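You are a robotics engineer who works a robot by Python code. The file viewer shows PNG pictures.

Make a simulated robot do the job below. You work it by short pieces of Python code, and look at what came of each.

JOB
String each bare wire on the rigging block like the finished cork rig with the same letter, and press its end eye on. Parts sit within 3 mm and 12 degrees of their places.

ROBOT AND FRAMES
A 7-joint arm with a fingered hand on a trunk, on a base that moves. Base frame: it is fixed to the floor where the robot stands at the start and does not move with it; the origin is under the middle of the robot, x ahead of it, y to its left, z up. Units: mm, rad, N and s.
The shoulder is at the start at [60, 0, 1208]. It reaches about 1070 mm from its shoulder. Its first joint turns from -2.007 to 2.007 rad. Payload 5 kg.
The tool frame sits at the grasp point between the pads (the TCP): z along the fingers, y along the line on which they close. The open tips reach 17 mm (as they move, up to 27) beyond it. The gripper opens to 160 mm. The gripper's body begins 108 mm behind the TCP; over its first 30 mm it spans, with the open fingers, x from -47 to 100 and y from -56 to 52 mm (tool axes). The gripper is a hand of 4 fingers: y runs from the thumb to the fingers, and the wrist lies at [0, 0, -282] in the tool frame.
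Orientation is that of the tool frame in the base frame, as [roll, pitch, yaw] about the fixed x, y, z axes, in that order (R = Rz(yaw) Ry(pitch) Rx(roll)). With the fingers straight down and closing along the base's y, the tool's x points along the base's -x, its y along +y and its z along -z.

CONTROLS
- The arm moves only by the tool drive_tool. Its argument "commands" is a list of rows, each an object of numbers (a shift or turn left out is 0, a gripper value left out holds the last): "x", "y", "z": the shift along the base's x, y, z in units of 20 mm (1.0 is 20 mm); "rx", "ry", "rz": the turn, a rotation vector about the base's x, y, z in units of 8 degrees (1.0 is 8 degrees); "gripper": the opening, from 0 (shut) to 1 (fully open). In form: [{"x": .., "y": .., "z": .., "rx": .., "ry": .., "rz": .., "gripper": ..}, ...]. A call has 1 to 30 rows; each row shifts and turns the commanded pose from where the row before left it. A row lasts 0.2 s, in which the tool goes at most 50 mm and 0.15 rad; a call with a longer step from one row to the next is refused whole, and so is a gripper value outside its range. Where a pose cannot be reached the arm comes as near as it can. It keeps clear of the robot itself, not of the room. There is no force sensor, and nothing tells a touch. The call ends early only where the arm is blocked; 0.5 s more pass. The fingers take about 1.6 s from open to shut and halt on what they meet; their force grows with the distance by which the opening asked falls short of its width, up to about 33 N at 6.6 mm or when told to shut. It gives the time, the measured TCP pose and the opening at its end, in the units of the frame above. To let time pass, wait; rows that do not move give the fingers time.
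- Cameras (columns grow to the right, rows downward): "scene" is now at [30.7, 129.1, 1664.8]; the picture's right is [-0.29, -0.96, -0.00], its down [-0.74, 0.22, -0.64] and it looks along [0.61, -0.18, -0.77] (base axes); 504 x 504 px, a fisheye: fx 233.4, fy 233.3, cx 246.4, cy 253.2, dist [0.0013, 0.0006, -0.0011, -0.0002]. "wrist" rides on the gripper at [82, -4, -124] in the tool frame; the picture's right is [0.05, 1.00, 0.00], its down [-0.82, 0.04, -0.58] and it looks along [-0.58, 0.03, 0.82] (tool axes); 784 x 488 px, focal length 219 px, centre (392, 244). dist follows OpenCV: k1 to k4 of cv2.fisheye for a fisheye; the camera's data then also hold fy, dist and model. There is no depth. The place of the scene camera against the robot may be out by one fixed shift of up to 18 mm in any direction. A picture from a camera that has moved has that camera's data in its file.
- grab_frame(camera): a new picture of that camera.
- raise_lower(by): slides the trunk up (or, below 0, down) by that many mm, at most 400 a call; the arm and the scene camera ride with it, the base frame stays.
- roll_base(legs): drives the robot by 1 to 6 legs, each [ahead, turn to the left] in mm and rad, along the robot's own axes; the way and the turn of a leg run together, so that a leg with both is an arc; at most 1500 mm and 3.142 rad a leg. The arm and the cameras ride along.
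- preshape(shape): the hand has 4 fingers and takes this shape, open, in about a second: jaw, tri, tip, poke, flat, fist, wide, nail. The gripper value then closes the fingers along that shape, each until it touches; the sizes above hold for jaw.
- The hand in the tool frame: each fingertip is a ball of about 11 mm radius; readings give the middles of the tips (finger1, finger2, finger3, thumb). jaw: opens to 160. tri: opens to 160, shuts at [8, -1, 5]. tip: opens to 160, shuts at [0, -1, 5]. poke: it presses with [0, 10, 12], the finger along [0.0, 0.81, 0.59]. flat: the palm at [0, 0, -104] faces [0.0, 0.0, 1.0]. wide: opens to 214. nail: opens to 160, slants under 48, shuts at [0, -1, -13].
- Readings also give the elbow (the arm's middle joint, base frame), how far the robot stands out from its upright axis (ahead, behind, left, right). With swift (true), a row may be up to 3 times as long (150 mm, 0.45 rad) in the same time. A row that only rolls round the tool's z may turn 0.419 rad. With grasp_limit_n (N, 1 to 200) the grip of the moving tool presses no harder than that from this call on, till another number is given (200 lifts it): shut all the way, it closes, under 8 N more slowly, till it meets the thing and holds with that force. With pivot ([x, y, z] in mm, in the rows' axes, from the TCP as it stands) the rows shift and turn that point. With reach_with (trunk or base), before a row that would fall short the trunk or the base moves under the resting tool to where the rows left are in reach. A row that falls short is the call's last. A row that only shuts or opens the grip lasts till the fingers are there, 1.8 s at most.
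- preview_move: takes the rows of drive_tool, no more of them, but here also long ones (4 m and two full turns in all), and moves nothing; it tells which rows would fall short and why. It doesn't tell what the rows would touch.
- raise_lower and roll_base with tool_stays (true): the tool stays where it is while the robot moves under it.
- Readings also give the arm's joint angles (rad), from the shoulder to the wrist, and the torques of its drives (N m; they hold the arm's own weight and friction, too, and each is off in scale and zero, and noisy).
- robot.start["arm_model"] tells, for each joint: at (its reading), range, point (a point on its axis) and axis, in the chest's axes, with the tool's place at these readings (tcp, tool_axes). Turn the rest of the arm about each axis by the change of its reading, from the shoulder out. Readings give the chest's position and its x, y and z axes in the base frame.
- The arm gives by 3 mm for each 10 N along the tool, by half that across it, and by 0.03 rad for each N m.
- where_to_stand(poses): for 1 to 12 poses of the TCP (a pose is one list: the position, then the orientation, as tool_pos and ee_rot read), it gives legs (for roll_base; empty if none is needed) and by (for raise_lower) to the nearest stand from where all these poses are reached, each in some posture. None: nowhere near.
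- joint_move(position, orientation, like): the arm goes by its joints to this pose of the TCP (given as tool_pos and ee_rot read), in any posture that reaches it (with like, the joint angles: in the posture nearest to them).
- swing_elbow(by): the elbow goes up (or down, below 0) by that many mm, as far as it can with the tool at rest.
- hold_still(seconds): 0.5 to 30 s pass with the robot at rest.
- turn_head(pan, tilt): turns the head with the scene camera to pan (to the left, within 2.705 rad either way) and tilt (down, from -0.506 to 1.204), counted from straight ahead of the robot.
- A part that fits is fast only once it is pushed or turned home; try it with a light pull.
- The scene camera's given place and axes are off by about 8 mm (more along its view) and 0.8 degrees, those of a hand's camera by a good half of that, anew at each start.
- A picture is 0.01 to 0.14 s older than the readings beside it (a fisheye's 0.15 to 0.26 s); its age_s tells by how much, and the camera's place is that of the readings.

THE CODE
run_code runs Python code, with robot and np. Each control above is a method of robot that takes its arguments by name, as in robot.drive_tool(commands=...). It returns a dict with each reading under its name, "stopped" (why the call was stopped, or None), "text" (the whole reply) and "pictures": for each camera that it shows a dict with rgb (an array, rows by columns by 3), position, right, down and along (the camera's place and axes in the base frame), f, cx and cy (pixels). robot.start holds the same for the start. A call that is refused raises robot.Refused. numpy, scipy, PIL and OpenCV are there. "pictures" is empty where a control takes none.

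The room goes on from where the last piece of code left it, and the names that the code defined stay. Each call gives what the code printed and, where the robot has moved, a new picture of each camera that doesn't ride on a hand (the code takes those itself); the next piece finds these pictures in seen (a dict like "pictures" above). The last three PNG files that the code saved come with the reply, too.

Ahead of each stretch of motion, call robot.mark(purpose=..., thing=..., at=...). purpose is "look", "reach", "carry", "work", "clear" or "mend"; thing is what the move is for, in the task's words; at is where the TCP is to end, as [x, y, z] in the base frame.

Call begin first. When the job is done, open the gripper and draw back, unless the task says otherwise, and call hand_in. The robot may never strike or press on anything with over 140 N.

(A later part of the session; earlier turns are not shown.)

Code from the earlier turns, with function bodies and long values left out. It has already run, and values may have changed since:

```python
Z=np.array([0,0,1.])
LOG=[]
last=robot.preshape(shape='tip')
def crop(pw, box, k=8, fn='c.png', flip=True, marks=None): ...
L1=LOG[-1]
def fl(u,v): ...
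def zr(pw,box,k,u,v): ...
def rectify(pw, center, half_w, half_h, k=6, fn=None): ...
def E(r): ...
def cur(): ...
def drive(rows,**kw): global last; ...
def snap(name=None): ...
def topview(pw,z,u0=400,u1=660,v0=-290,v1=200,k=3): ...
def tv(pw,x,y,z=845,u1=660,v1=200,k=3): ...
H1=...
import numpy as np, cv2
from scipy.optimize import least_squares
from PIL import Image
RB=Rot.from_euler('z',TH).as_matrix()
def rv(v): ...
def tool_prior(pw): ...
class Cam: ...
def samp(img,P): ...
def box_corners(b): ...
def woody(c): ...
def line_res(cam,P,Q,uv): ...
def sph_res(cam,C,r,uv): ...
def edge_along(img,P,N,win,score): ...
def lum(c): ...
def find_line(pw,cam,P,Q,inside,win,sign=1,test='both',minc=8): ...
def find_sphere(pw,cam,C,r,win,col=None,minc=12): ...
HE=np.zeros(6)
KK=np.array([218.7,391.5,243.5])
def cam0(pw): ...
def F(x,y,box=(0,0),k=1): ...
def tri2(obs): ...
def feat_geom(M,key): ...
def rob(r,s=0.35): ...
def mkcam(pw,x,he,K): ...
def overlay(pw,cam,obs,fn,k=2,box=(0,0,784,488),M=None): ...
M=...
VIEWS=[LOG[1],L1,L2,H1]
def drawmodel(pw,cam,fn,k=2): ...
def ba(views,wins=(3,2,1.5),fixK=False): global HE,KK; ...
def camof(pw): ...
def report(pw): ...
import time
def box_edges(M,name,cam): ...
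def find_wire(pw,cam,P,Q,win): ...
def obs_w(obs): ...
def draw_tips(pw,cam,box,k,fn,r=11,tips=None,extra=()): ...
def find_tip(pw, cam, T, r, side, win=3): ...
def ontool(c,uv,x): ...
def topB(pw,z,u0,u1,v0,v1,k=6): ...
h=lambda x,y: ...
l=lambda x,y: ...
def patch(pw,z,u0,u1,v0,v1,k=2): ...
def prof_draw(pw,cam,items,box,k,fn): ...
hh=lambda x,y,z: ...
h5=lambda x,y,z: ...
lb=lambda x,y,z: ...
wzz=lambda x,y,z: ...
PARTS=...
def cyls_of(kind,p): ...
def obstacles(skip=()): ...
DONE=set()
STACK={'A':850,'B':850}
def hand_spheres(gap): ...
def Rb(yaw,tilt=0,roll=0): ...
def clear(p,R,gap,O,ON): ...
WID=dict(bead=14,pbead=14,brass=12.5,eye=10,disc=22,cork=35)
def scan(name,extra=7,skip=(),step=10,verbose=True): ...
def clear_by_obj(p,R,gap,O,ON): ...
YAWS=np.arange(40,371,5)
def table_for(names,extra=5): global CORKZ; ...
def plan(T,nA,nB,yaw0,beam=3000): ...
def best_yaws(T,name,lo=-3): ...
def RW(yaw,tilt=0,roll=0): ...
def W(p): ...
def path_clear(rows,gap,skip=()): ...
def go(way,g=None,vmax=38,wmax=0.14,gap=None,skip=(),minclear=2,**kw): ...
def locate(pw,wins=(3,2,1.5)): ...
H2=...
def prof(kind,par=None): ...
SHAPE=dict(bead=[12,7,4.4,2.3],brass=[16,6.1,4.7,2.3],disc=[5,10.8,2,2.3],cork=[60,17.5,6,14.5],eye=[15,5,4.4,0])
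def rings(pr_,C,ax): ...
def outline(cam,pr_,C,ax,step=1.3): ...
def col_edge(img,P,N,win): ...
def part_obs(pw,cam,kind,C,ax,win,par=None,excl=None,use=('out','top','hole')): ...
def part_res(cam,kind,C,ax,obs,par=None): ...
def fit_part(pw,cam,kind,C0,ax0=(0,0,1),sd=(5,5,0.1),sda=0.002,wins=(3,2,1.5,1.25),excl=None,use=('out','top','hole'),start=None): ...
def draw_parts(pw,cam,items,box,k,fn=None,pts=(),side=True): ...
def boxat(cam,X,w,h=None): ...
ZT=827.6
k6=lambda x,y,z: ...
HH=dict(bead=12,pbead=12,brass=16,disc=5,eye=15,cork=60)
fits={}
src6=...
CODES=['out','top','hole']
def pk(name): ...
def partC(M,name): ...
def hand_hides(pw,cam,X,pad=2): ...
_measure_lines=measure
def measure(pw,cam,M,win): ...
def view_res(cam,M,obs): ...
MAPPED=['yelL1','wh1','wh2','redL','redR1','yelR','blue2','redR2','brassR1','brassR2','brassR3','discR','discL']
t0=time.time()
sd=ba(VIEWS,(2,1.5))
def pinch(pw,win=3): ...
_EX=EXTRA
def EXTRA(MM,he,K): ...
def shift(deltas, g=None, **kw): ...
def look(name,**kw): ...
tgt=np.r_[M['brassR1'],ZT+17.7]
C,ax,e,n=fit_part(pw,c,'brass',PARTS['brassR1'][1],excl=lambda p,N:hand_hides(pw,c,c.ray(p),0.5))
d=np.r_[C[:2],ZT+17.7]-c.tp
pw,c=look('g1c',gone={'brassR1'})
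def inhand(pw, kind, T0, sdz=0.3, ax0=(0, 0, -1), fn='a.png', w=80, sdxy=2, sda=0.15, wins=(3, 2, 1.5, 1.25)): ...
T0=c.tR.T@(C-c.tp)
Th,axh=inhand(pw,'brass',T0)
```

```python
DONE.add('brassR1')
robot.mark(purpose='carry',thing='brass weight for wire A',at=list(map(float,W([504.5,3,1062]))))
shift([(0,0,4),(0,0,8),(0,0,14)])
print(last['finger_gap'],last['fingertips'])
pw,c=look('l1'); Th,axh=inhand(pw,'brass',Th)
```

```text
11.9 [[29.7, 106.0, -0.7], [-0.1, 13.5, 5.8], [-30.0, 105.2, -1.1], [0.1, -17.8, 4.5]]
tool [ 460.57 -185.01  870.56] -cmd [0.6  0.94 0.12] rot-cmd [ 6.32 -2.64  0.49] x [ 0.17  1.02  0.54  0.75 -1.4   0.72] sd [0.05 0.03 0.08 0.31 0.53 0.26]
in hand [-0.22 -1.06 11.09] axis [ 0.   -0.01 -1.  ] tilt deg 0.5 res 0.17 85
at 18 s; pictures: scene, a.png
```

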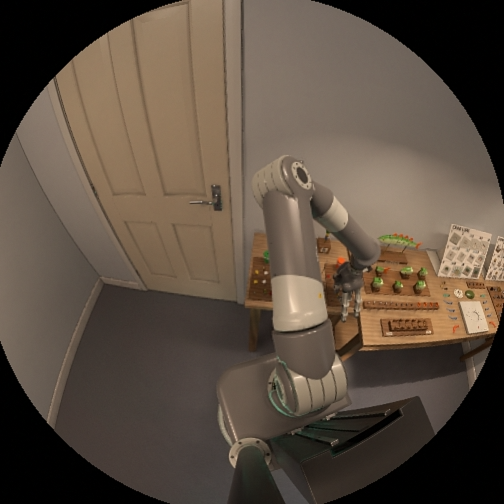

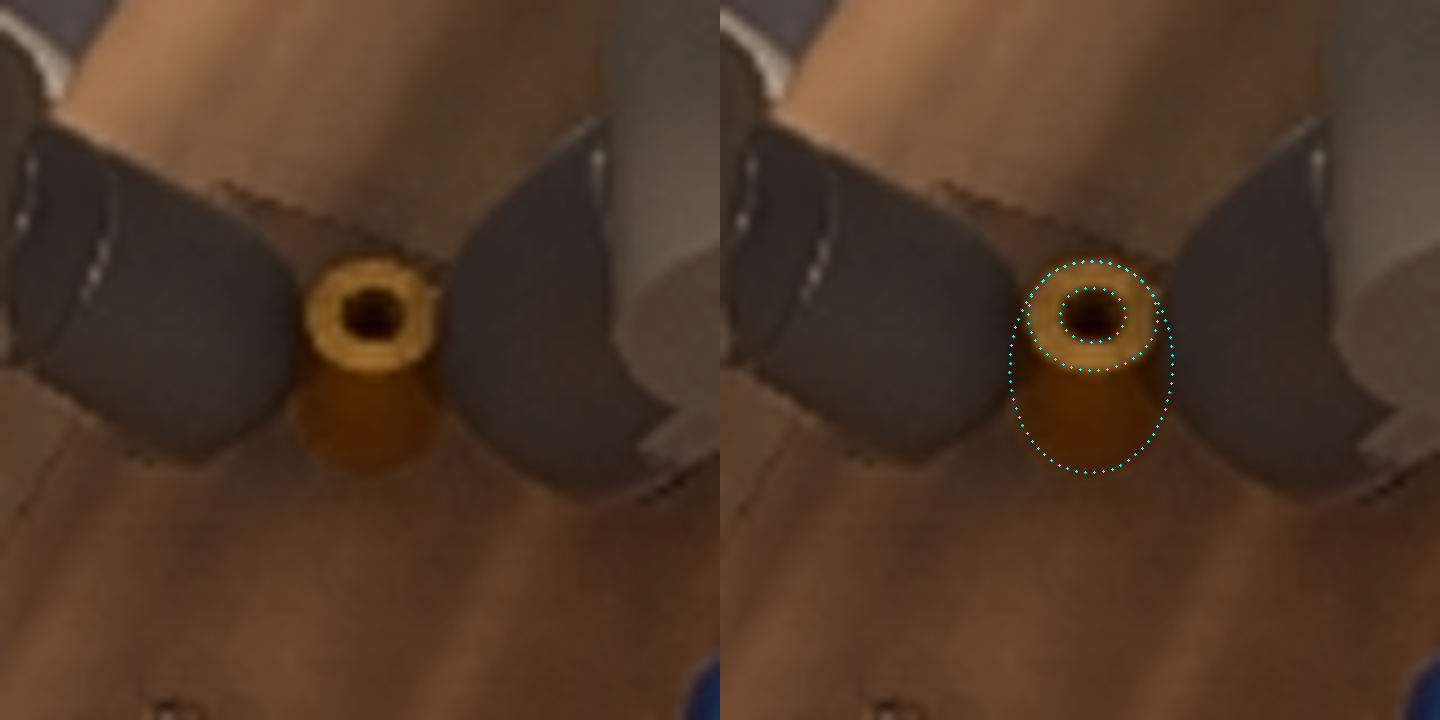

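```python
print(last['text'])
Image.fromarray(np.vstack([np.hstack([q['rgb'][::-1,::-1] for q in LOG[-4:-2]]),np.hstack([q['rgb'][::-1,::-1] for q in LOG[-2:]])])).save('w.png')
```

```text
time: 18.4
tool_pos: [348.2, -353.6, 869.6]
ee_rot: [-3.137, 0.003, -1.633]
finger_gap: 11.9
shape: tip
fingertips: [[29.7, 106.0, -0.7], [-0.1, 13.5, 5.8], [-30.0, 105.2, -1.1], [0.1, -17.8, 4.5]]
joint angles: [0.051, 0.997, -1.012, 2.094, 0.974, 1.002, 1.084]
joint torques: [-0.58, -20.79, -9.85, -4.09, -0.13, 0.07, 0.03]
elbow: [392.7, -48.6, 1402.3]
joints allow a turn about the tool's z of: [2.269, -5.934]
trunk travel left (down, up): [-817.0, 173.0]
robot x, y, heading: [-1.4, 0.3, 0.004]
stands out: [474.0, 302.0, 345.0, 461.0]
chest position: [0.5, 0.7, 1208.3]
chest axes: [[1.0, -0.0001, -0.0002], [0.0001, 1.0, 0.0], [0.0002, 0.0, 1.0]]
head pan, tilt: [-0.293, 0.88]
at 18 s; pictures: w.png
```

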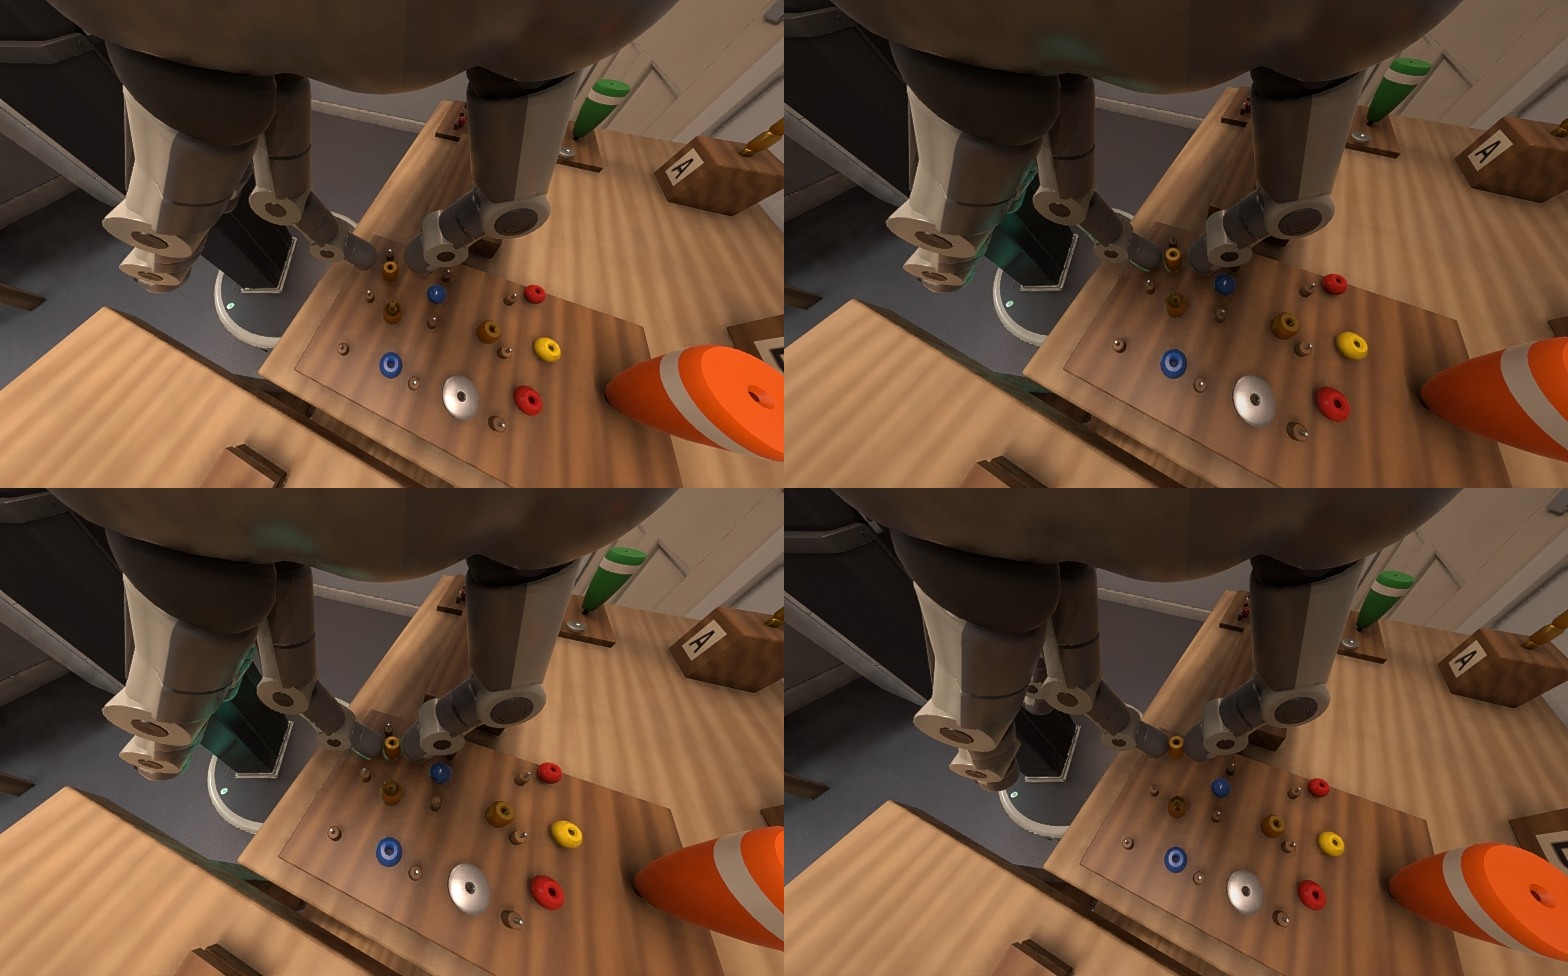

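```python
def wire_strip(pw,name,z0=990,z1=1060,hw=12,k=8):
    cam=camof(pw); w=M[name]; C=np.array([w[2],w[3],0]); d=C-cam.o; d[2]=0; d/=np.linalg.norm(d); r=np.cross(d,Z)
    xs=np.arange(-hw*k,hw*k)/k; zs=np.arange(z1*k,z0*k,-1)/k
    X=C+xs[None,:,None]*r+zs[:,None,None]*Z; uv=cam.pr(X).astype(np.float32)
    im=cv2.remap(pw['rgb'],uv[...,0],uv[...,1],cv2.INTER_CUBIC)
    for z in range(z0,z1,5):
        y=int((z1-z)*k); cv2.line(im,(0,y),(8,y),(0,255,255),1)
        if z%10==0: cv2.putText(im,str(z),(10,y+4),0,0.4,(0,255,255),1)
    return im
Image.fromarray(np.hstack([wire_strip(LOG[1],n,hw=25) for n in('wA','wB')])).save('a.png')
```

```text
at 18 s; pictures: a.png
```

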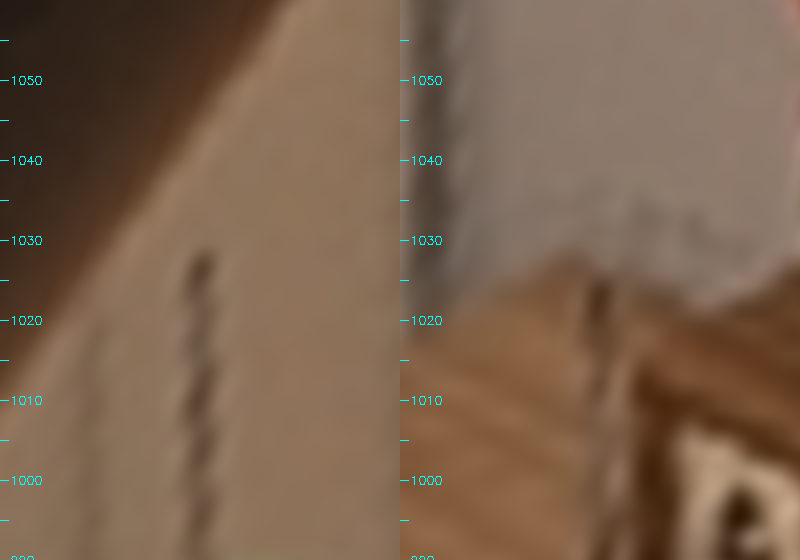

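```python
if go([((462,-178,960),112),((470,-140,1045),114),((488,-80,1078),116),((502,-10,1074),118),((504,3,1062),118)],gap=12):
    pw,c=look('hA1'); report(pw); print(last['fingertips'])
    Th,axh=inhand(pw,'brass',Th,fn=None)
    overlay(pw,c,pw['obs'],'w.png',2,M=M)
    draw_parts(pw,c,[('brass',c.tp+c.tR@Th,c.tR@axh)],boxat(c,c.tp+c.tR@Th-[0,0,15],80),9,'a.png',pts=[(np.r_[M['wA'][2:],z],(255,0,255)) for z in (1029,1019,1009)])
```

```text
11 rows; clearance (np.float64(2.6521054942218427), 'thumb', 'wireB', array([ 480., -106., 1064.])) every row is in reach
tcpB [ 504.    3. 1062.] rot [3.14, -0.003, -1.494] gap 12.0 q [-0.644, 0.75, -1.429, 2.059, 0.469, 1.33, 1.506] t 21.0
tool [ 506.23    2.83 1060.43] -cmd [ 2.23 -0.17 -1.57] rot-cmd [-2.98  1.26 -0.88] x [ 1.48  0.04 -0.52 -0.84  2.37  1.33] sd [0.2  0.17 0.27 0.98 0.81 0.65]
hA1 x [ 1.5  0.  -0.5 -0.8  2.4  1.3] top.trL.1:18/0.12/0.15 top.trL.2:18/-0.03/0.16 top.trL.3:19/-0.02/0.12 top.trR.3:42/-0.01/0.12 top.table.3:137/0.04/0.13 wire.wA:8/0.34/0.78 wire.wB:27/0.04/0.06
[[30.2, 100.0, 1.7], [-0.1, 13.5, 5.8], [-29.8, 99.7, 1.7], [0.1, -17.8, 4.5]]
in hand [-0.49 -1.66 11.13] axis [ 0.04  0.06 -1.  ] tilt deg 4.1 res 0.24 83
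at 21 s; pictures: scene, w.png, a.png
```

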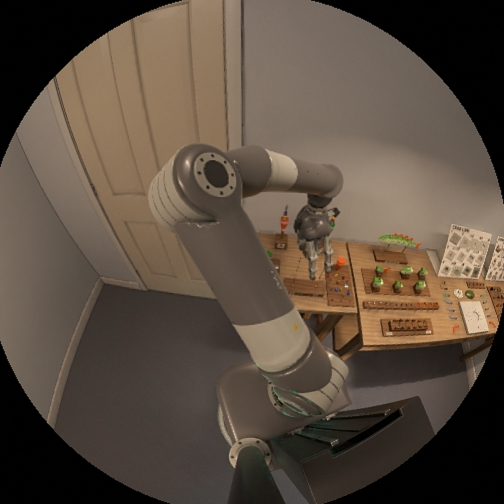

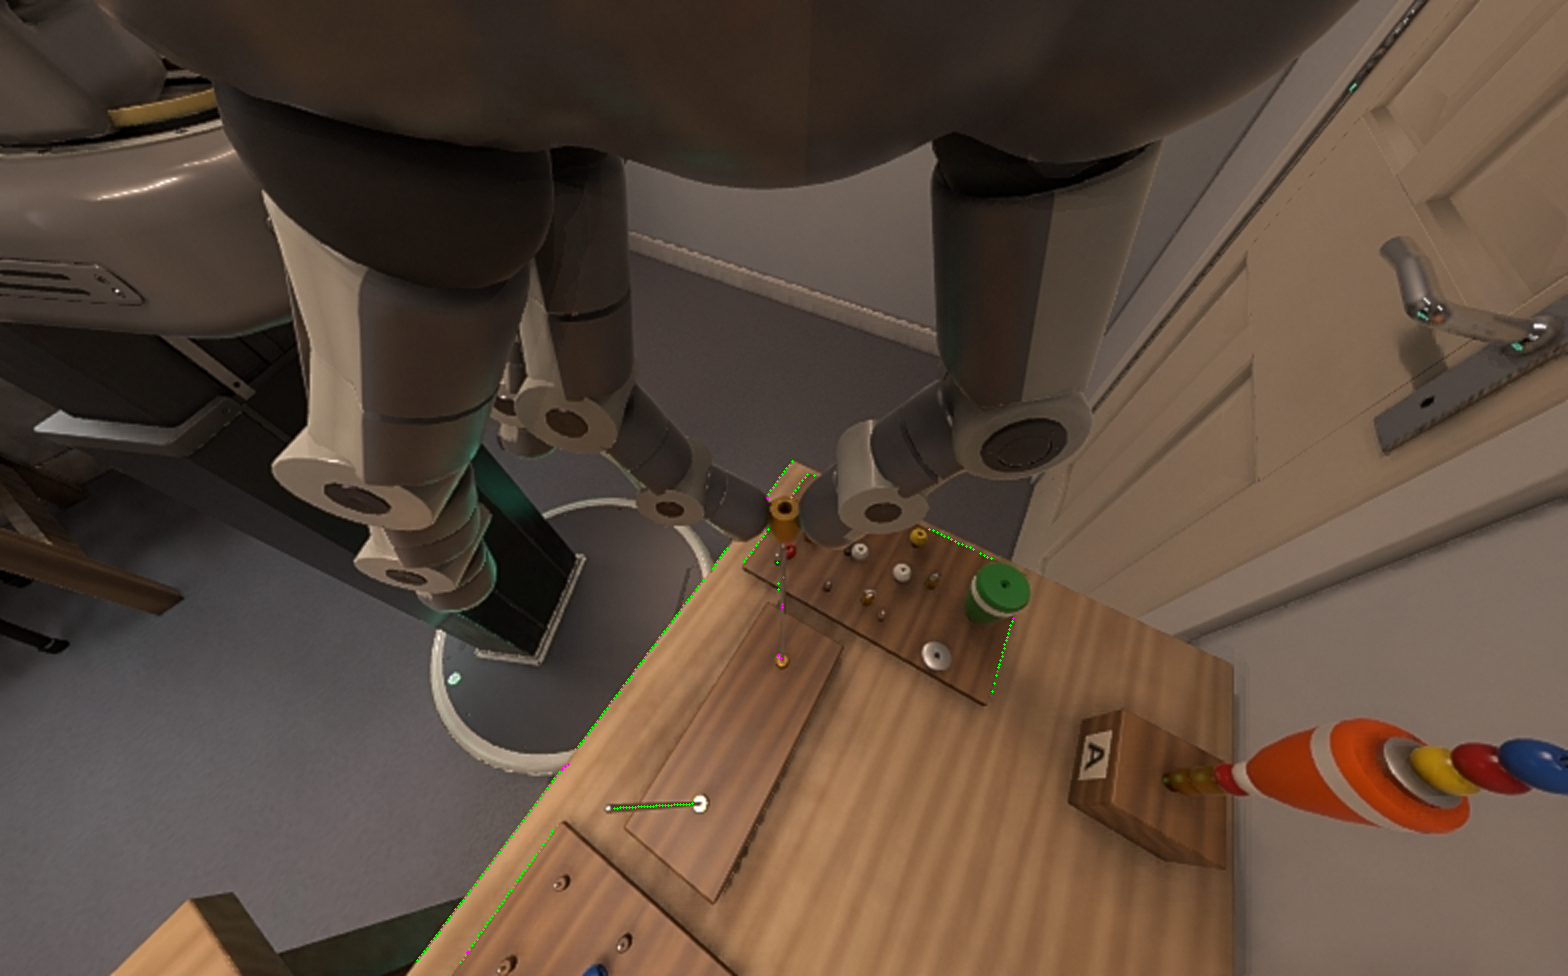

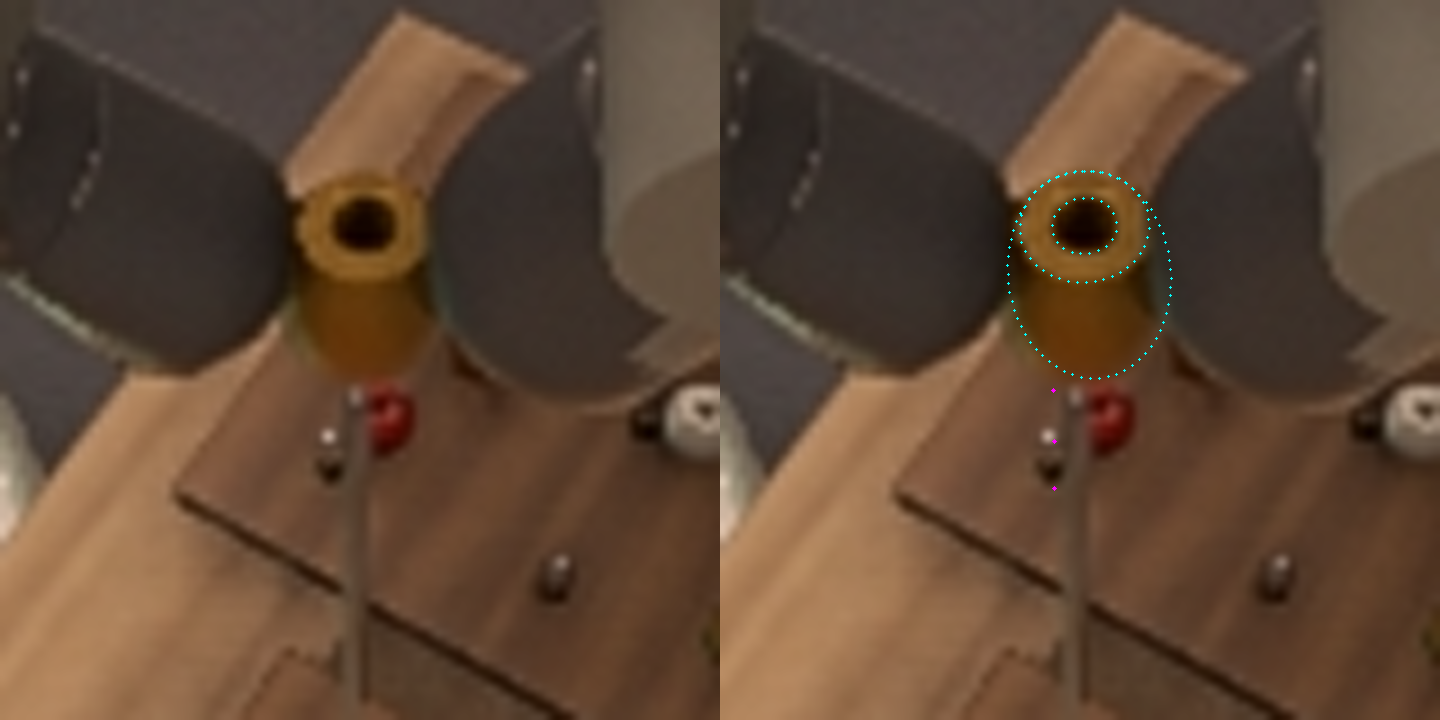

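```python
hA1=pw
M['wA'][[0,2]]+=1.6
VIEWS+= [hA1]; sd=ba(VIEWS,(3,2,1.5))
for k in ('trL','trR','wA','wB'): print(k,M[k],sd[0][k])
print(HE,KK)
for q in VIEWS: print(q['name'],q['x'])
report(hA1); c=camof(hA1); print(c.tp)
def marks(pw,cam,pts,box,k):
    return draw_parts(pw,cam,[],box,k,None,pts=pts,side=False)
ims=[]
for nm in ('wA','wB'):
    w=M[nm]
    for z,xy in ((1029,w[2:]),(848,w[:2])):
        X=np.r_[xy,z]; ims.append(marks(hA1,c,[(X,(255,0,255))],boxat(c,X,20),18)); print(boxat(c,X,20))
Image.fromarray(np.hstack(ims)).save('a.png')
```

```text
trL [540.97 119.89  -4.57 109.62  61.19 827.85] [0.54 0.59 1.75 0.2  0.14 0.69]
trR [ 539.05 -212.46   -5.14  109.57   61.23  827.85] [0.53 0.51 1.69 0.2  0.12 0.69]
wA [504.87   3.87 505.52   3.79] [0.57 0.56 0.55 0.54]
wB [504.69 -95.8  504.63 -95.92] [0.75 0.53 0.75 0.52]
[ 0.42  0.56 -0.55  7.8  -5.54  8.69] [218.65 391.33 243.52]
tip [ 0.12  0.27  0.25  1.15 -0.1   0.12]
L1 [ 0.34  0.58  0.41 -0.38  0.9  -1.02]
L2 [-0.54  0.42  0.19 -0.04  0.32  0.39]
H1 [ 0.28 -0.55  0.01  0.23 -0.34 -0.75]
H2 [ 0.02  0.28 -0.04  0.68  0.14  0.6 ]
hA1 [ 0.38 -0.45 -0.53  0.28 -0.55  0.76]
hA1 x [ 0.4 -0.5 -0.5  0.3 -0.5  0.8] top.trL.1:18/0.05/0.14 top.trL.2:18/-0.04/0.16 top.trL.3:20/0.01/0.15 top.trR.3:42/0.04/0.13 top.table.3:135/0.02/0.11 wire.wA:7/0.04/0.16 wire.wB:26/0.01/0.04
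[ 505.13    2.34 1060.42]
(381, 261, 401, 281)
(380, 319, 400, 339)
(292, 393, 312, 413)
(339, 391, 359, 411)
at 21 s; pictures: a.png
```

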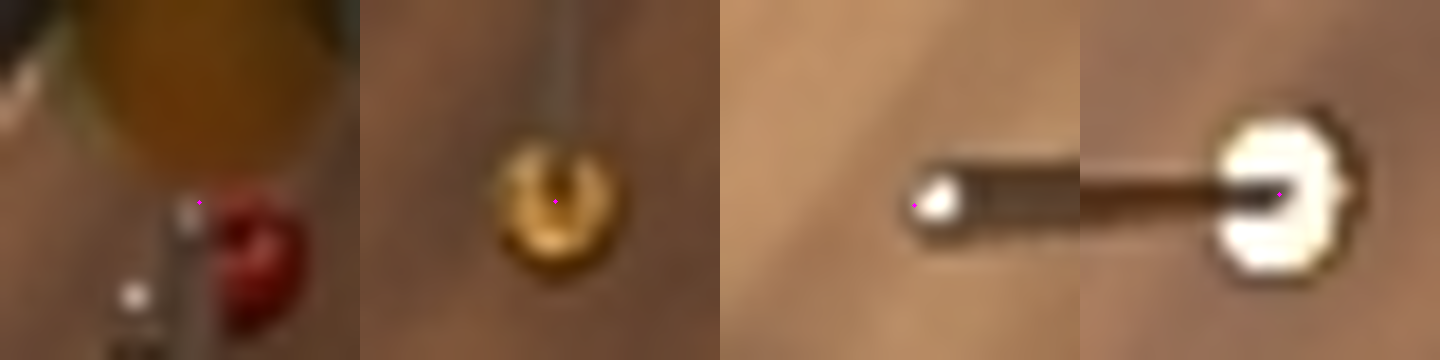

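```python
src7=r'''
def find_wire(pw,cam,P,Q,win):
    img=pw['img']; X=P+(Q-P)*np.linspace(0,1,300)[:,None]; X=X[cam.depth(X)>30]
    if len(X)<2: return np.zeros((0,2))
    uv=cam.pr(X); ok=(uv[:,0]>12)&(uv[:,0]<771)&(uv[:,1]>12)&(uv[:,1]<475); X=X[ok];uv=uv[ok]
    if len(X)<10: return np.zeros((0,2))
    d=uv[-1]-uv[0]; L=np.linalg.norm(d); d/=L; N=np.array([-d[1],d[0]])
    s=np.arange(0,L,1.5); dep=np.interp(s,(uv-uv[0])@d,cam.depth(X)); uv=uv[0]+s[:,None]*d
    t=np.arange(-win-7,win+7.01,0.25); c=samp(img,uv[:,None]+t[None,:,None]*N)
    out=[]
    for k in range(len(uv)):
        rw=1.1*cam.f/dep[k]; hw=int(round((rw+2.2)*4)); best=None
        if hw>27: continue
        for i in np.where(np.abs(t)<=win)[0]:
            a,b=c[k,i-hw-1:i-hw+2].mean(0),c[k,i+hw-1:i+hw+2].mean(0)
            bg=a+(b-a)*np.linspace(0,1,2*hw+1)[:,None]
            e=np.linalg.norm(c[k,i-hw:i+hw+1]-bg,axis=1); sc=e[hw-3:hw+4].mean()-0.5*np.linalg.norm(a-b)
            if best is None or sc>best[0]: best=(sc,i,e,a,b)
        sc,i,e,a,b=best
        if sc<7 or min(lum(a),lum(b))<45 or min(a[0]/(a[2]+1),b[0]/(b[2]+1))<1.15: continue
        w=np.clip(e-0.25*e.max(),0,0.5*e.max()); out.append(uv[k]+N*(w@t[i-hw:i+hw+1])/w.sum())
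    return np.array(out).reshape(-1,2)
'''
open('vis7.py','w').write(src7); exec(src7)
M['tA']=np.array([505,3.6,1027.]);M['tB']=np.array([504.6,-95.9,1027.]);M['cA']=np.array([505,3.6,848.]);M['cB']=np.array([504.6,-95.9,848.])
hA1['pts']={('pt','tA'):F(186,222,(381,261),18)[None],('pt','cA'):F(196,198,(380,319),18)[None],('pt','tB'):F(215,203,(292,393),18)[None],('pt','cB'):F(197,196,(339,391),18)[None]}
def EXTRA(MM,he,K):
    return _EX(MM,he,K)+[(MM['ped']-8)/0.05,(MM['tA'][:2]-MM['wA'][2:])/.03,(MM['tB'][:2]-MM['wB'][2:])/.03,(MM['cA'][:2]-MM['wA'][:2])/.03,(MM['cB'][:2]-MM['wB'][:2])/.03,
      [(MM['tA'][2]-MM['tB'][2])/.2,(MM['cA'][2]-MM['cB'][2])/.1],(MM['wA'][:2]-MM['wA'][2:])/.25,(MM['wB'][:2]-MM['wB'][2:])/.25]
sd=ba(VIEWS,(2,1.5))
for k in ('trL','trR','wA','wB','tA','tB','cA','cB'): print(k,M[k],sd[0][k])
print(HE,KK)
report(hA1);report(L1); c=camof(hA1); print(c.tp)
def tip_in_tool(pw,wire): c=camof(pw); return c.tR.T@(M['t'+wire]-c.tp)
bot=Th-axh*8.1
print('bottom hole in tool',bot,'tip in tool',tip_in_tool(hA1,'A'))
overlay(hA1,c,hA1['obs'],'w.png',4,(280,220,540,440),M=M)
```

```text
trL [540.91 119.82  -4.42 109.59  61.17 827.9 ] [0.54 0.58 1.75 0.2  0.13 0.68]
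trR [ 539.04 -212.45   -4.91  109.55   61.22  827.89] [0.53 0.5  1.69 0.2  0.12 0.69]
wA [505.01   3.75 505.04   3.65] [0.49 0.5  0.49 0.51]
wB [504.76 -95.81 504.72 -95.86] [0.49 0.47 0.49 0.46]
tA [ 505.04    3.65 1026.89] [0.49 0.51 0.73]
tB [ 504.72  -95.86 1026.9 ] [0.49 0.47 0.75]
cA [505.01   3.75 849.42] [0.49 0.51 1.26]
cB [504.77 -95.81 849.42] [0.49 0.47 1.26]
[ 0.43  0.53 -0.56  7.71 -5.58  8.51] [218.64 391.34 243.53]
hA1 x [ 0.5 -0.4 -0.6  0.1 -0.1  0.8] top.trL.1:18/0.05/0.14 top.trL.2:18/-0.05/0.16 top.trL.3:20/0.01/0.15 top.trR.3:42/0.04/0.12 top.table.3:138/0.04/0.12 wire.wA:22/-0.03/0.97 wire.wB:27/0.01/0.05 pt.tA:2/-0.01/0.01 pt.cA:2/-0.01/0.01 pt.tB:2/-0.00/0.00 pt.cB:2/0.04/0.04
L1 x [ 0.4  0.6  0.4 -0.6  0.9 -1.2] top.trL.0:26/-0.04/0.07 bot.trL.0:21/-0.10/0.24 top.trL.1:19/-0.06/0.10 top.trL.2:24/-0.07/0.11 top.trL.3:27/0.15/0.15 bot.trL.3:34/-0.07/0.11 top.trR.0:49/0.08/0.12 top.trR.1:23/0.20/0.20 top.trR.3:59/0.14/0.14 bot.trR.3:60/-0.08/0.15 top.table.0:74/-0.29/0.30 wire.wA:88/-0.01/0.10 wire.wB:114/0.01/0.09 part.blue2:61/-0.10/0.33 part.brassR1:62/-0.00/0.19 part.brassR2:55/0.00/0.36
[ 505.22    2.4  1060.39]
bottom hole in tool [-0.8  -2.15 19.21] tip in tool [-1.24 -0.44 33.5 ]
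at 21 s; pictures: w.png
```

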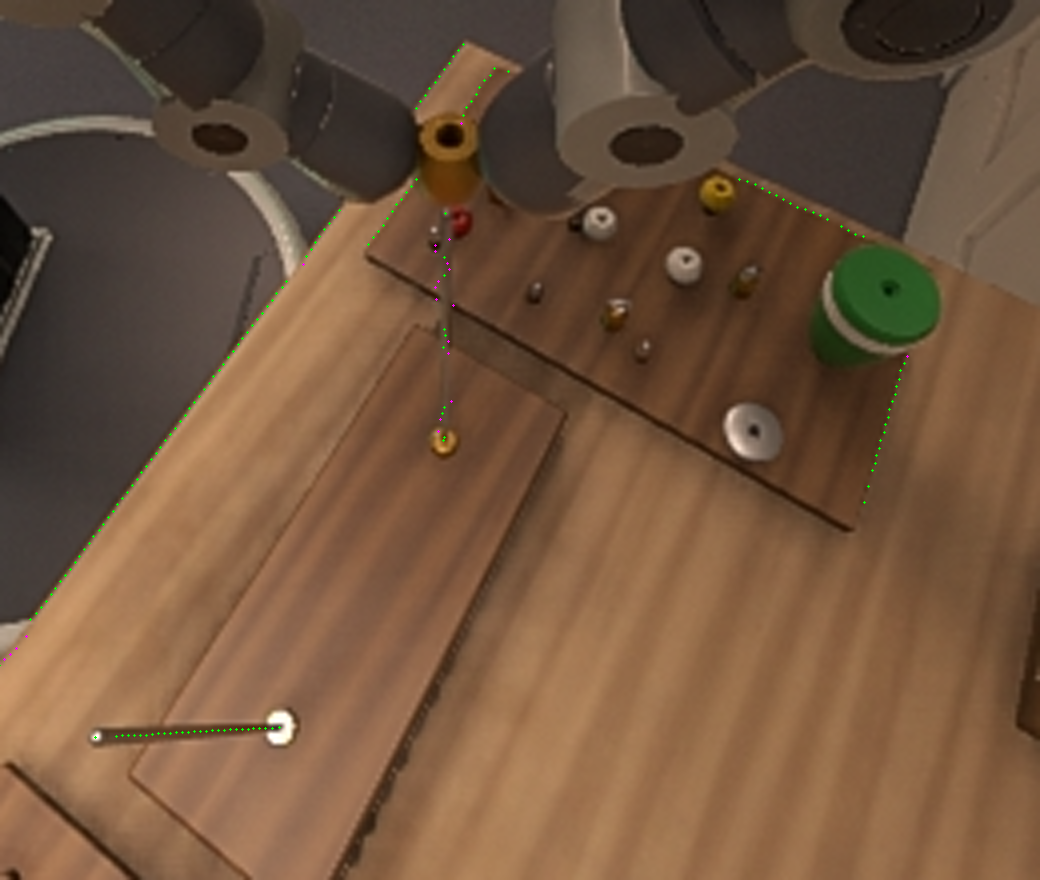

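```python
ZT=827.8
Th,axh=inhand(hA1,'brass',np.array([-0.3,-1.3,11.1]),sdz=0.1,sda=0.03,fn=None)
def offset(pw,wire,T,ax,h):
    # from the part's lower mouth to the wire's top, bench frame
    c=camof(pw); return M['t'+wire]+[0,0,1.1]-(c.tp+c.tR@(T-ax*h/2))
d=offset(hA1,'A',Th,axh,16); print(d)
robot.mark(purpose='carry',thing='brass weight for wire A',at=list(map(float,W([505,3.6,1027]))))
dz=d[2]+3
shift([(d[0],d[1],dz*0.4),(0,0,dz*0.4),(0,0,dz*0.2)])
def check(name,wire,kind,T,ax,h,sdz=0.1,sda=0.03,w=80):
    pw,c=look(name); T,ax=inhand(pw,kind,T,sdz=sdz,sda=sda,fn=None,ax0=ax)
    d=offset(pw,wire,T,ax,h); print('offset',d,'in tool',c.tR.T@d,'gap',pw['gap'])
    P=c.tp+c.tR@T; b=c.tp+c.tR@(T-ax*h/2)
    draw_parts(pw,c,[(kind,P,c.tR@ax)],boxat(c,b,w),720//w,'a.png',pts=[(M['t'+wire]-[0,0,z],(255,0,255)) for z in (0,10,20,30,40,60)]+[(b,(0,255,0))])
    return pw,c,T,ax,d
pw,c,Th,axh,d=check('hA2','A','brass',Th,axh,16)
```

```text
in hand [-0.39 -1.35 11.11] axis [ 0.03  0.02 -1.  ] tilt deg 2.2 res 0.25 84
[ -1.23  -0.01 -13.3 ]
tool [ 503.74    3.48 1051.11] -cmd [ 0.98  0.48 -0.6 ] rot-cmd [ 1.69 -0.97 -1.33] x [ 0.32  0.43 -0.44  0.16  1.07  0.92] sd [0.21 0.17 0.25 0.98 0.83 0.65]
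in hand [-0.55 -1.4  11.11] axis [ 0.05  0.03 -1.  ] tilt deg 1.2 res 0.21 83
offset [ 0.26 -1.48 -4.02] in tool [1.43 0.48 4.02] gap 12.0
at 22 s; pictures: scene, a.png
```

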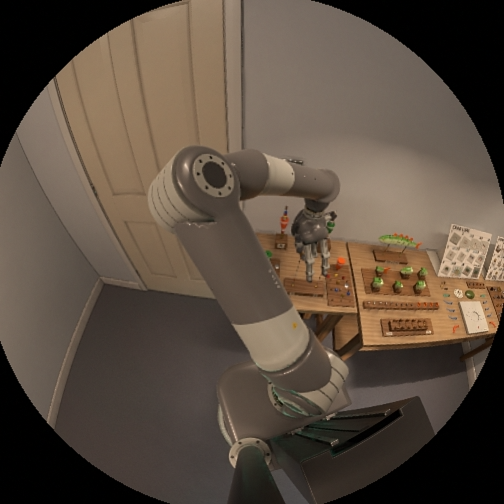

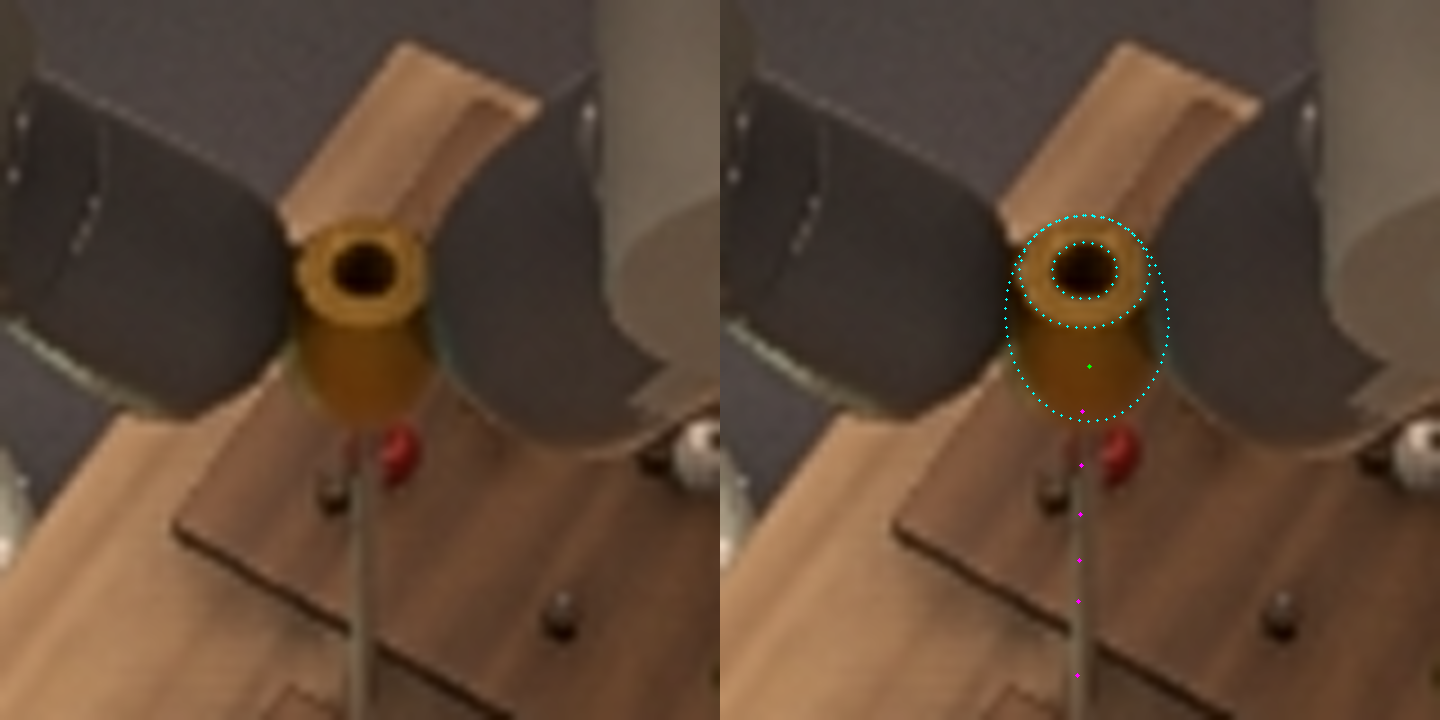

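```python
def check(name,wire,kind,T,h,sdz=0.1,sda=0.04,w=80,ax0=(0,0,-1)):
    pw,c=look(name); T,ax=inhand(pw,kind,T,sdz=sdz,sda=sda,fn=None,ax0=ax0)
    d=offset(pw,wire,T,ax,h); print('offset',d,'in tool',c.tR.T@d,'gap',pw['gap'])
    P=c.tp+c.tR@T; b=c.tp+c.tR@(T-ax*h/2)
    draw_parts(pw,c,[(kind,P,c.tR@ax)],boxat(c,b,w),720//w,'a.png',pts=[(M['t'+wire]-[0,0,z],(255,0,255)) for z in (0,10,20,30,40,60)]+[(b,(0,255,0))])
    return pw,c,T,ax,d
shift([(0.2,-1.25,-1),(0,0,-2),(0,0,-3),(0,0,-4)])
pw,c,Th,axh,d=check('hA3','A','brass',Th,16)
```

```text
tool [ 504.1     2.11 1041.61] -cmd [ 1.14  0.36 -0.1 ] rot-cmd [ 3.05 -1.19 -1.49] x [ 0.15  0.7  -0.15 -1.03 -0.16  0.53] sd [0.18 0.14 0.17 0.57 0.73 0.52]
in hand [-0.77 -1.06 11.11] axis [ 0.09  0.01 -1.  ] tilt deg 5.2 res 0.22 81
offset [ 0.6  -0.36  5.46] in tool [ 0.59 -0.38 -5.46] gap 12.0
at 23 s; pictures: scene, a.png
```

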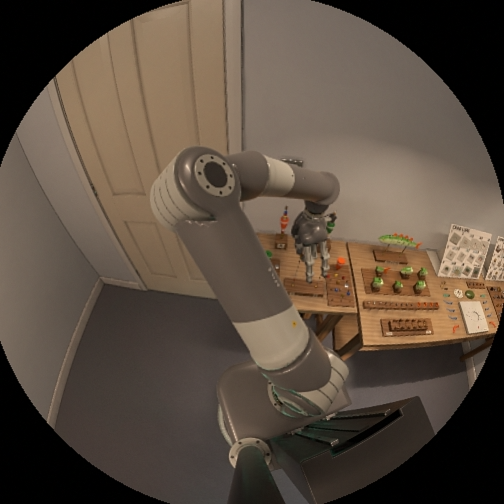

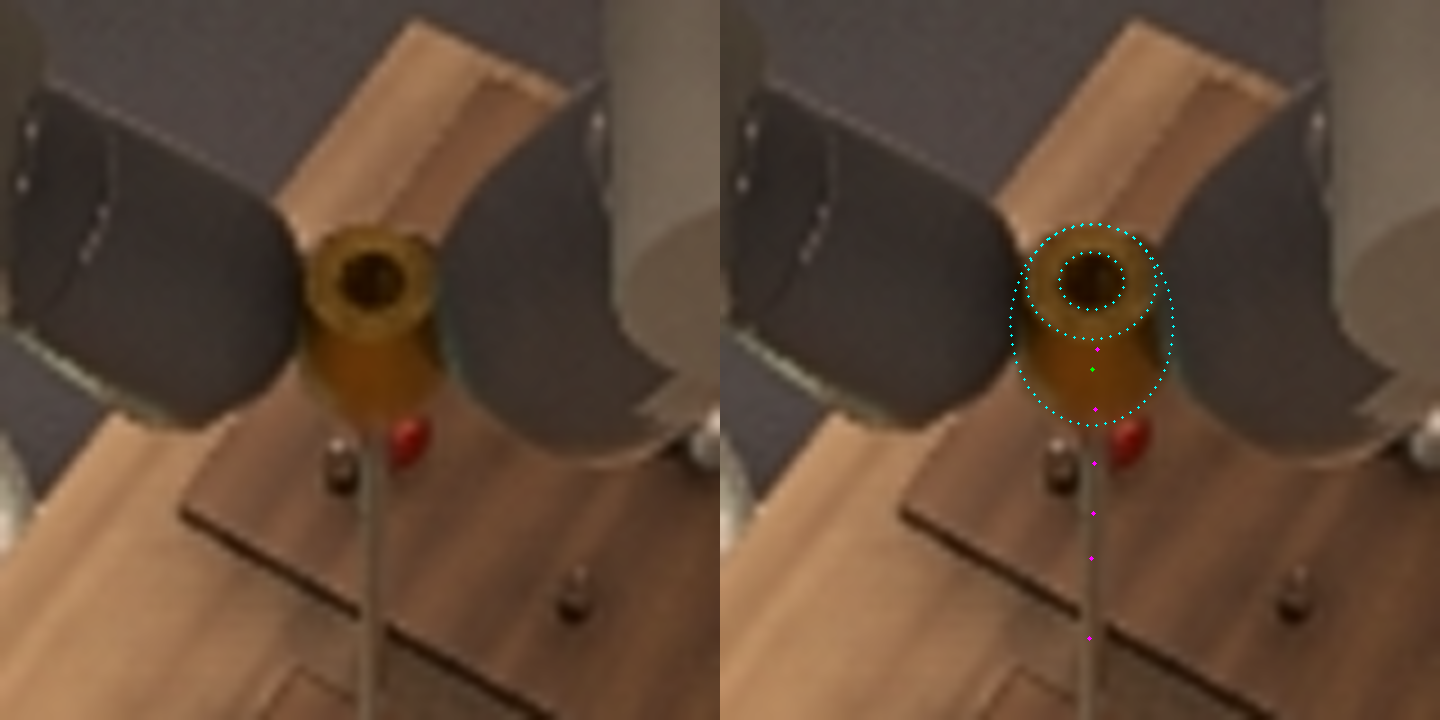

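```python
e=c.tR@np.array([-0.6,-0.3,0])
shift([(e[0],e[1],-3),(0,0,-5),(0,0,-6),(0,0,-5)])
pw,c,Th,axh,d=check('hA4','A','brass',Th,16)
```

```text
tool [ 503.9     2.83 1023.09] -cmd [0.95 0.42 0.39] rot-cmd [ 2.5  -0.95 -0.76] x [ 0.11  0.35 -0.08 -0.82 -0.54 -0.33] sd [0.15 0.12 0.16 0.51 0.65 0.5 ]
in hand [-1.32 -1.43 11.11] axis [ 0.09  0.03 -1.  ] tilt deg 5.2 res 0.23 81
offset [ 0.59 -1.77 23.98] in tool [  1.82   0.26 -23.98] gap 11.9
at 24 s; pictures: scene, a.png
```

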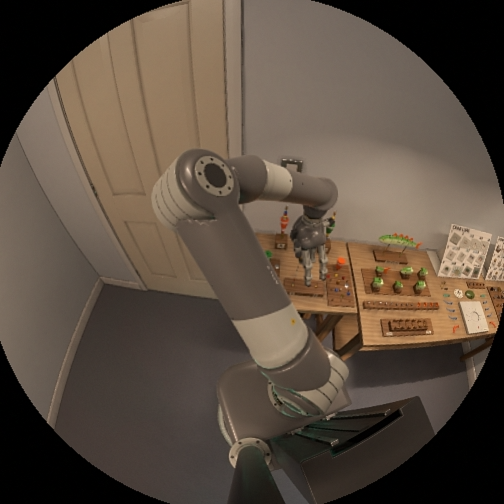

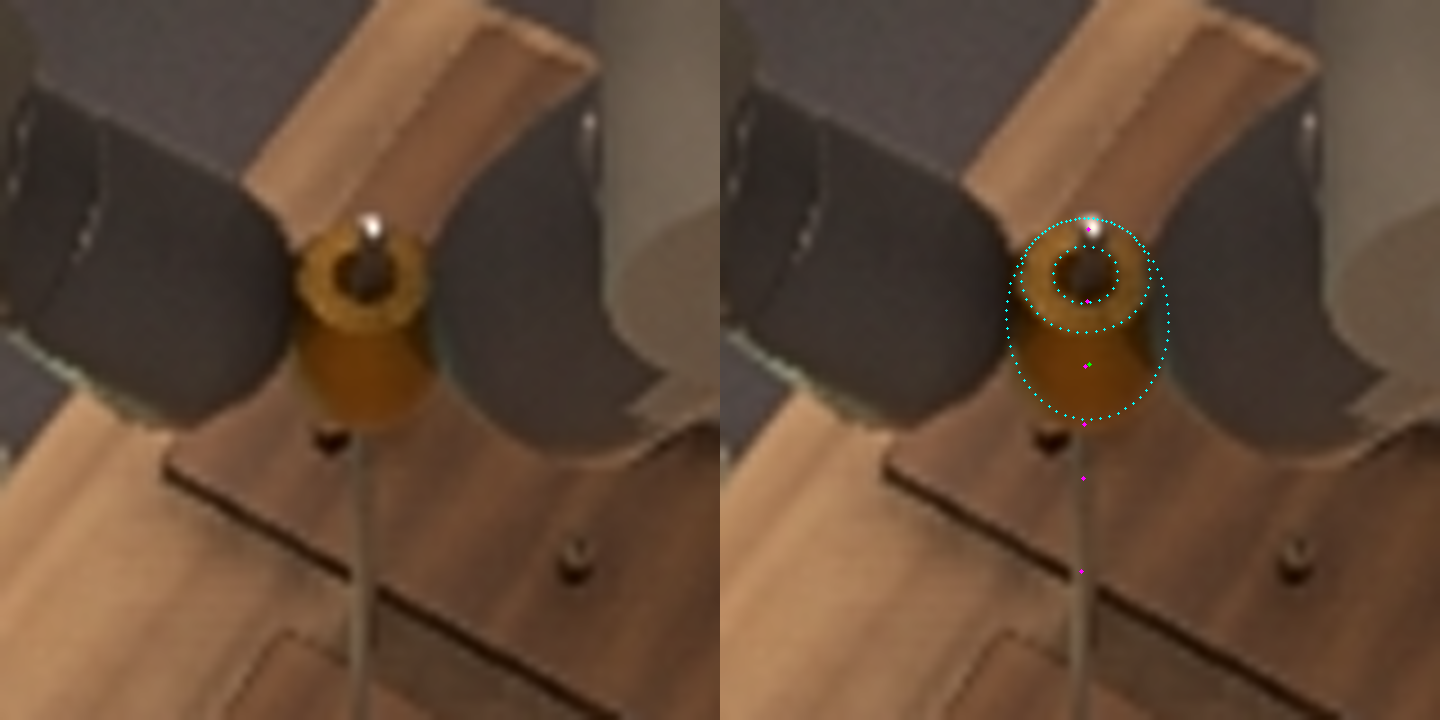

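```python
for n in MAPPED: PARTS[n]=(PARTS[n][0],partC(M,n))
WIRE={'A':M['tA'][:2],'B':M['tB'][:2]}
ZG=846.8
GZ=dict(bead=ZG,pbead=ZT+14+6,brass=ZG,eye=ZG,disc=ZG,cork=ZT+62)
STACK['A']=849+16
T=table_for([n for n in PARTS if n not in DONE])
T['blue1']['axis']=np.where(np.abs(YAWS-90)<8,99,-9)
c_,pl=plan(T,1,0,120,600);print(c_)
for x in pl: print(x)
best_yaws(T,'brassR3',0);best_yaws(T,'brassR2',0)
```

```text
5.651799953405248
('A', 'brassR3', 125, 3.3)
('A', 'redL', 55, 6.3)
('A', 'wh1', 50, 5.7)
('A', 'orange', 50, 20.9)
('A', 'discL', 70, 5.6)
('A', 'yelR', 70, 6.3)
('A', 'redR1', 45, 5.7)
('A', 'blue1', 85, 10.1)
('B', 'brassL', 320, 3.7)
('B', 'blue2', 320, 3.9)
('B', 'brassR2', 345, 4.5)
('B', 'yelL2', 340, 5.4)
('B', 'green', 345, 43.8)
('B', 'wh2', 355, 4.0)
('A', 'eye2', 355, 2.5)
('B', 'discR', 315, 2.1)
('B', 'redR2', 265, 5.3)
('B', 'yelL1', 260, 8.9)
('B', 'eye1', 215, 4.9)
brassR3 115:0.8(yelR) 120:2.0(yelR) 125:3.3(yelR) 315:1.1(wireB) 320:2.2(peg) 325:0.6(peg) 350:0.2(peg)
brassR2 345:0.9(blue2)
at 24 s; pictures: none, as the robot has not moved
```

```python
def here(): p,R=cur(); return RB.T@p
def release(g_mm,thing):
    robot.mark(purpose='clear',thing=thing,at=list(map(float,cur()[0]+[0,0,40])))
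    drive([{'gripper':g_mm/160}])
    print('gap',last['finger_gap'],last['fingertips'])
release(18.5,'brass weight on wire A')
pw,c=look('rA1'); crop(pw,(300,220,500,420),4,'b.png')
p=here(); t=PARTS['brassR3'][1]
robot.mark(purpose='reach',thing='second brass weight for wire A',at=list(map(float,W([t[0],t[1],866]))))
def hover_check(name,pname,z=None,w=100,use=('out','top','hole')):
    pw,c=look(name); kind=pk(pname); C0=PARTS[pname][1].copy()
    C0=np.r_[C0[:2],ZT+HH[kind]/2+(8 if PARTS[pname][0] in('pbead','cork') else 0)]
    C,ax,e,n=fit_part(pw,c,kind,C0,excl=lambda p,N:hand_hides(pw,c,c.ray(p),0.5),use=use)
    pc=pinch(pw)
    print('part',C,'moved',C-C0,'res',round(e,2),n,'in tool',c.tR.T@(C-c.tp),'pinch',pc[:2])
    draw_parts(pw,c,[(kind,C,ax)],boxat(c,C,w),720//w,'a.png')
    return pw,c,C
ok=go([((p[0],p[1],1062),118),((p[0]+8,p[1]-35,1078),119),((525,-130,1072),122),((t[0]-3,t[1]+12,1010),125),((t[0],t[1],930),125),((t[0],t[1],866),125)],minclear=-5,gap=18.5)
if ok: pw,c,C=hover_check('h2','brassR3'); print(last['fingertips'])
```

```text
gap 18.9 [[30.1, 120.1, -10.8], [0.0, 18.6, 6.1], [-29.7, 120.4, -11.0], [-0.3, -21.8, 3.9]]
tool [ 503.95    1.8  1023.  ] -cmd [ 1.   -0.61  0.3 ] rot-cmd [ 3.38 -0.4  -0.84] x [ 0.06 -0.14  0.08 -1.66 -1.04  0.07] sd [0.12 0.1  0.17 0.46 0.56 0.5 ]
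12 rows; clearance (np.float64(-2.3781514795023995), 'thumb', 'wireA', array([ 503.,    2., 1032.])) every row is in reach
tcpB [ 541.06 -203.34  866.  ] rot [3.141, 0.0, -1.371] gap 19.4 q [0.143, 1.063, -0.942, 1.82, 0.829, 1.061, 1.023] t 28.3
tool [ 541.9  -203.05  866.02] -cmd [0.84 0.28 0.02] rot-cmd [-2.05 -2.61  1.91] x [-0.27  1.08  0.17  0.79  2.54 -0.75] sd [0.05 0.04 0.06 0.34 0.51 0.26]
part [ 541.08 -203.15  835.8 ] moved [0.02 0.19 0.  ] res 0.19 88 in tool [-0.31  0.67 30.22] pinch (array([ 0.11, -0.18]), np.float64(19.50511810700268))
[[29.7, 124.0, -14.9], [0.2, 19.3, 6.1], [-29.3, 123.8, -15.2], [-0.3, -21.8, 3.9]]
at 28 s; pictures: scene, b.png, a.png
```

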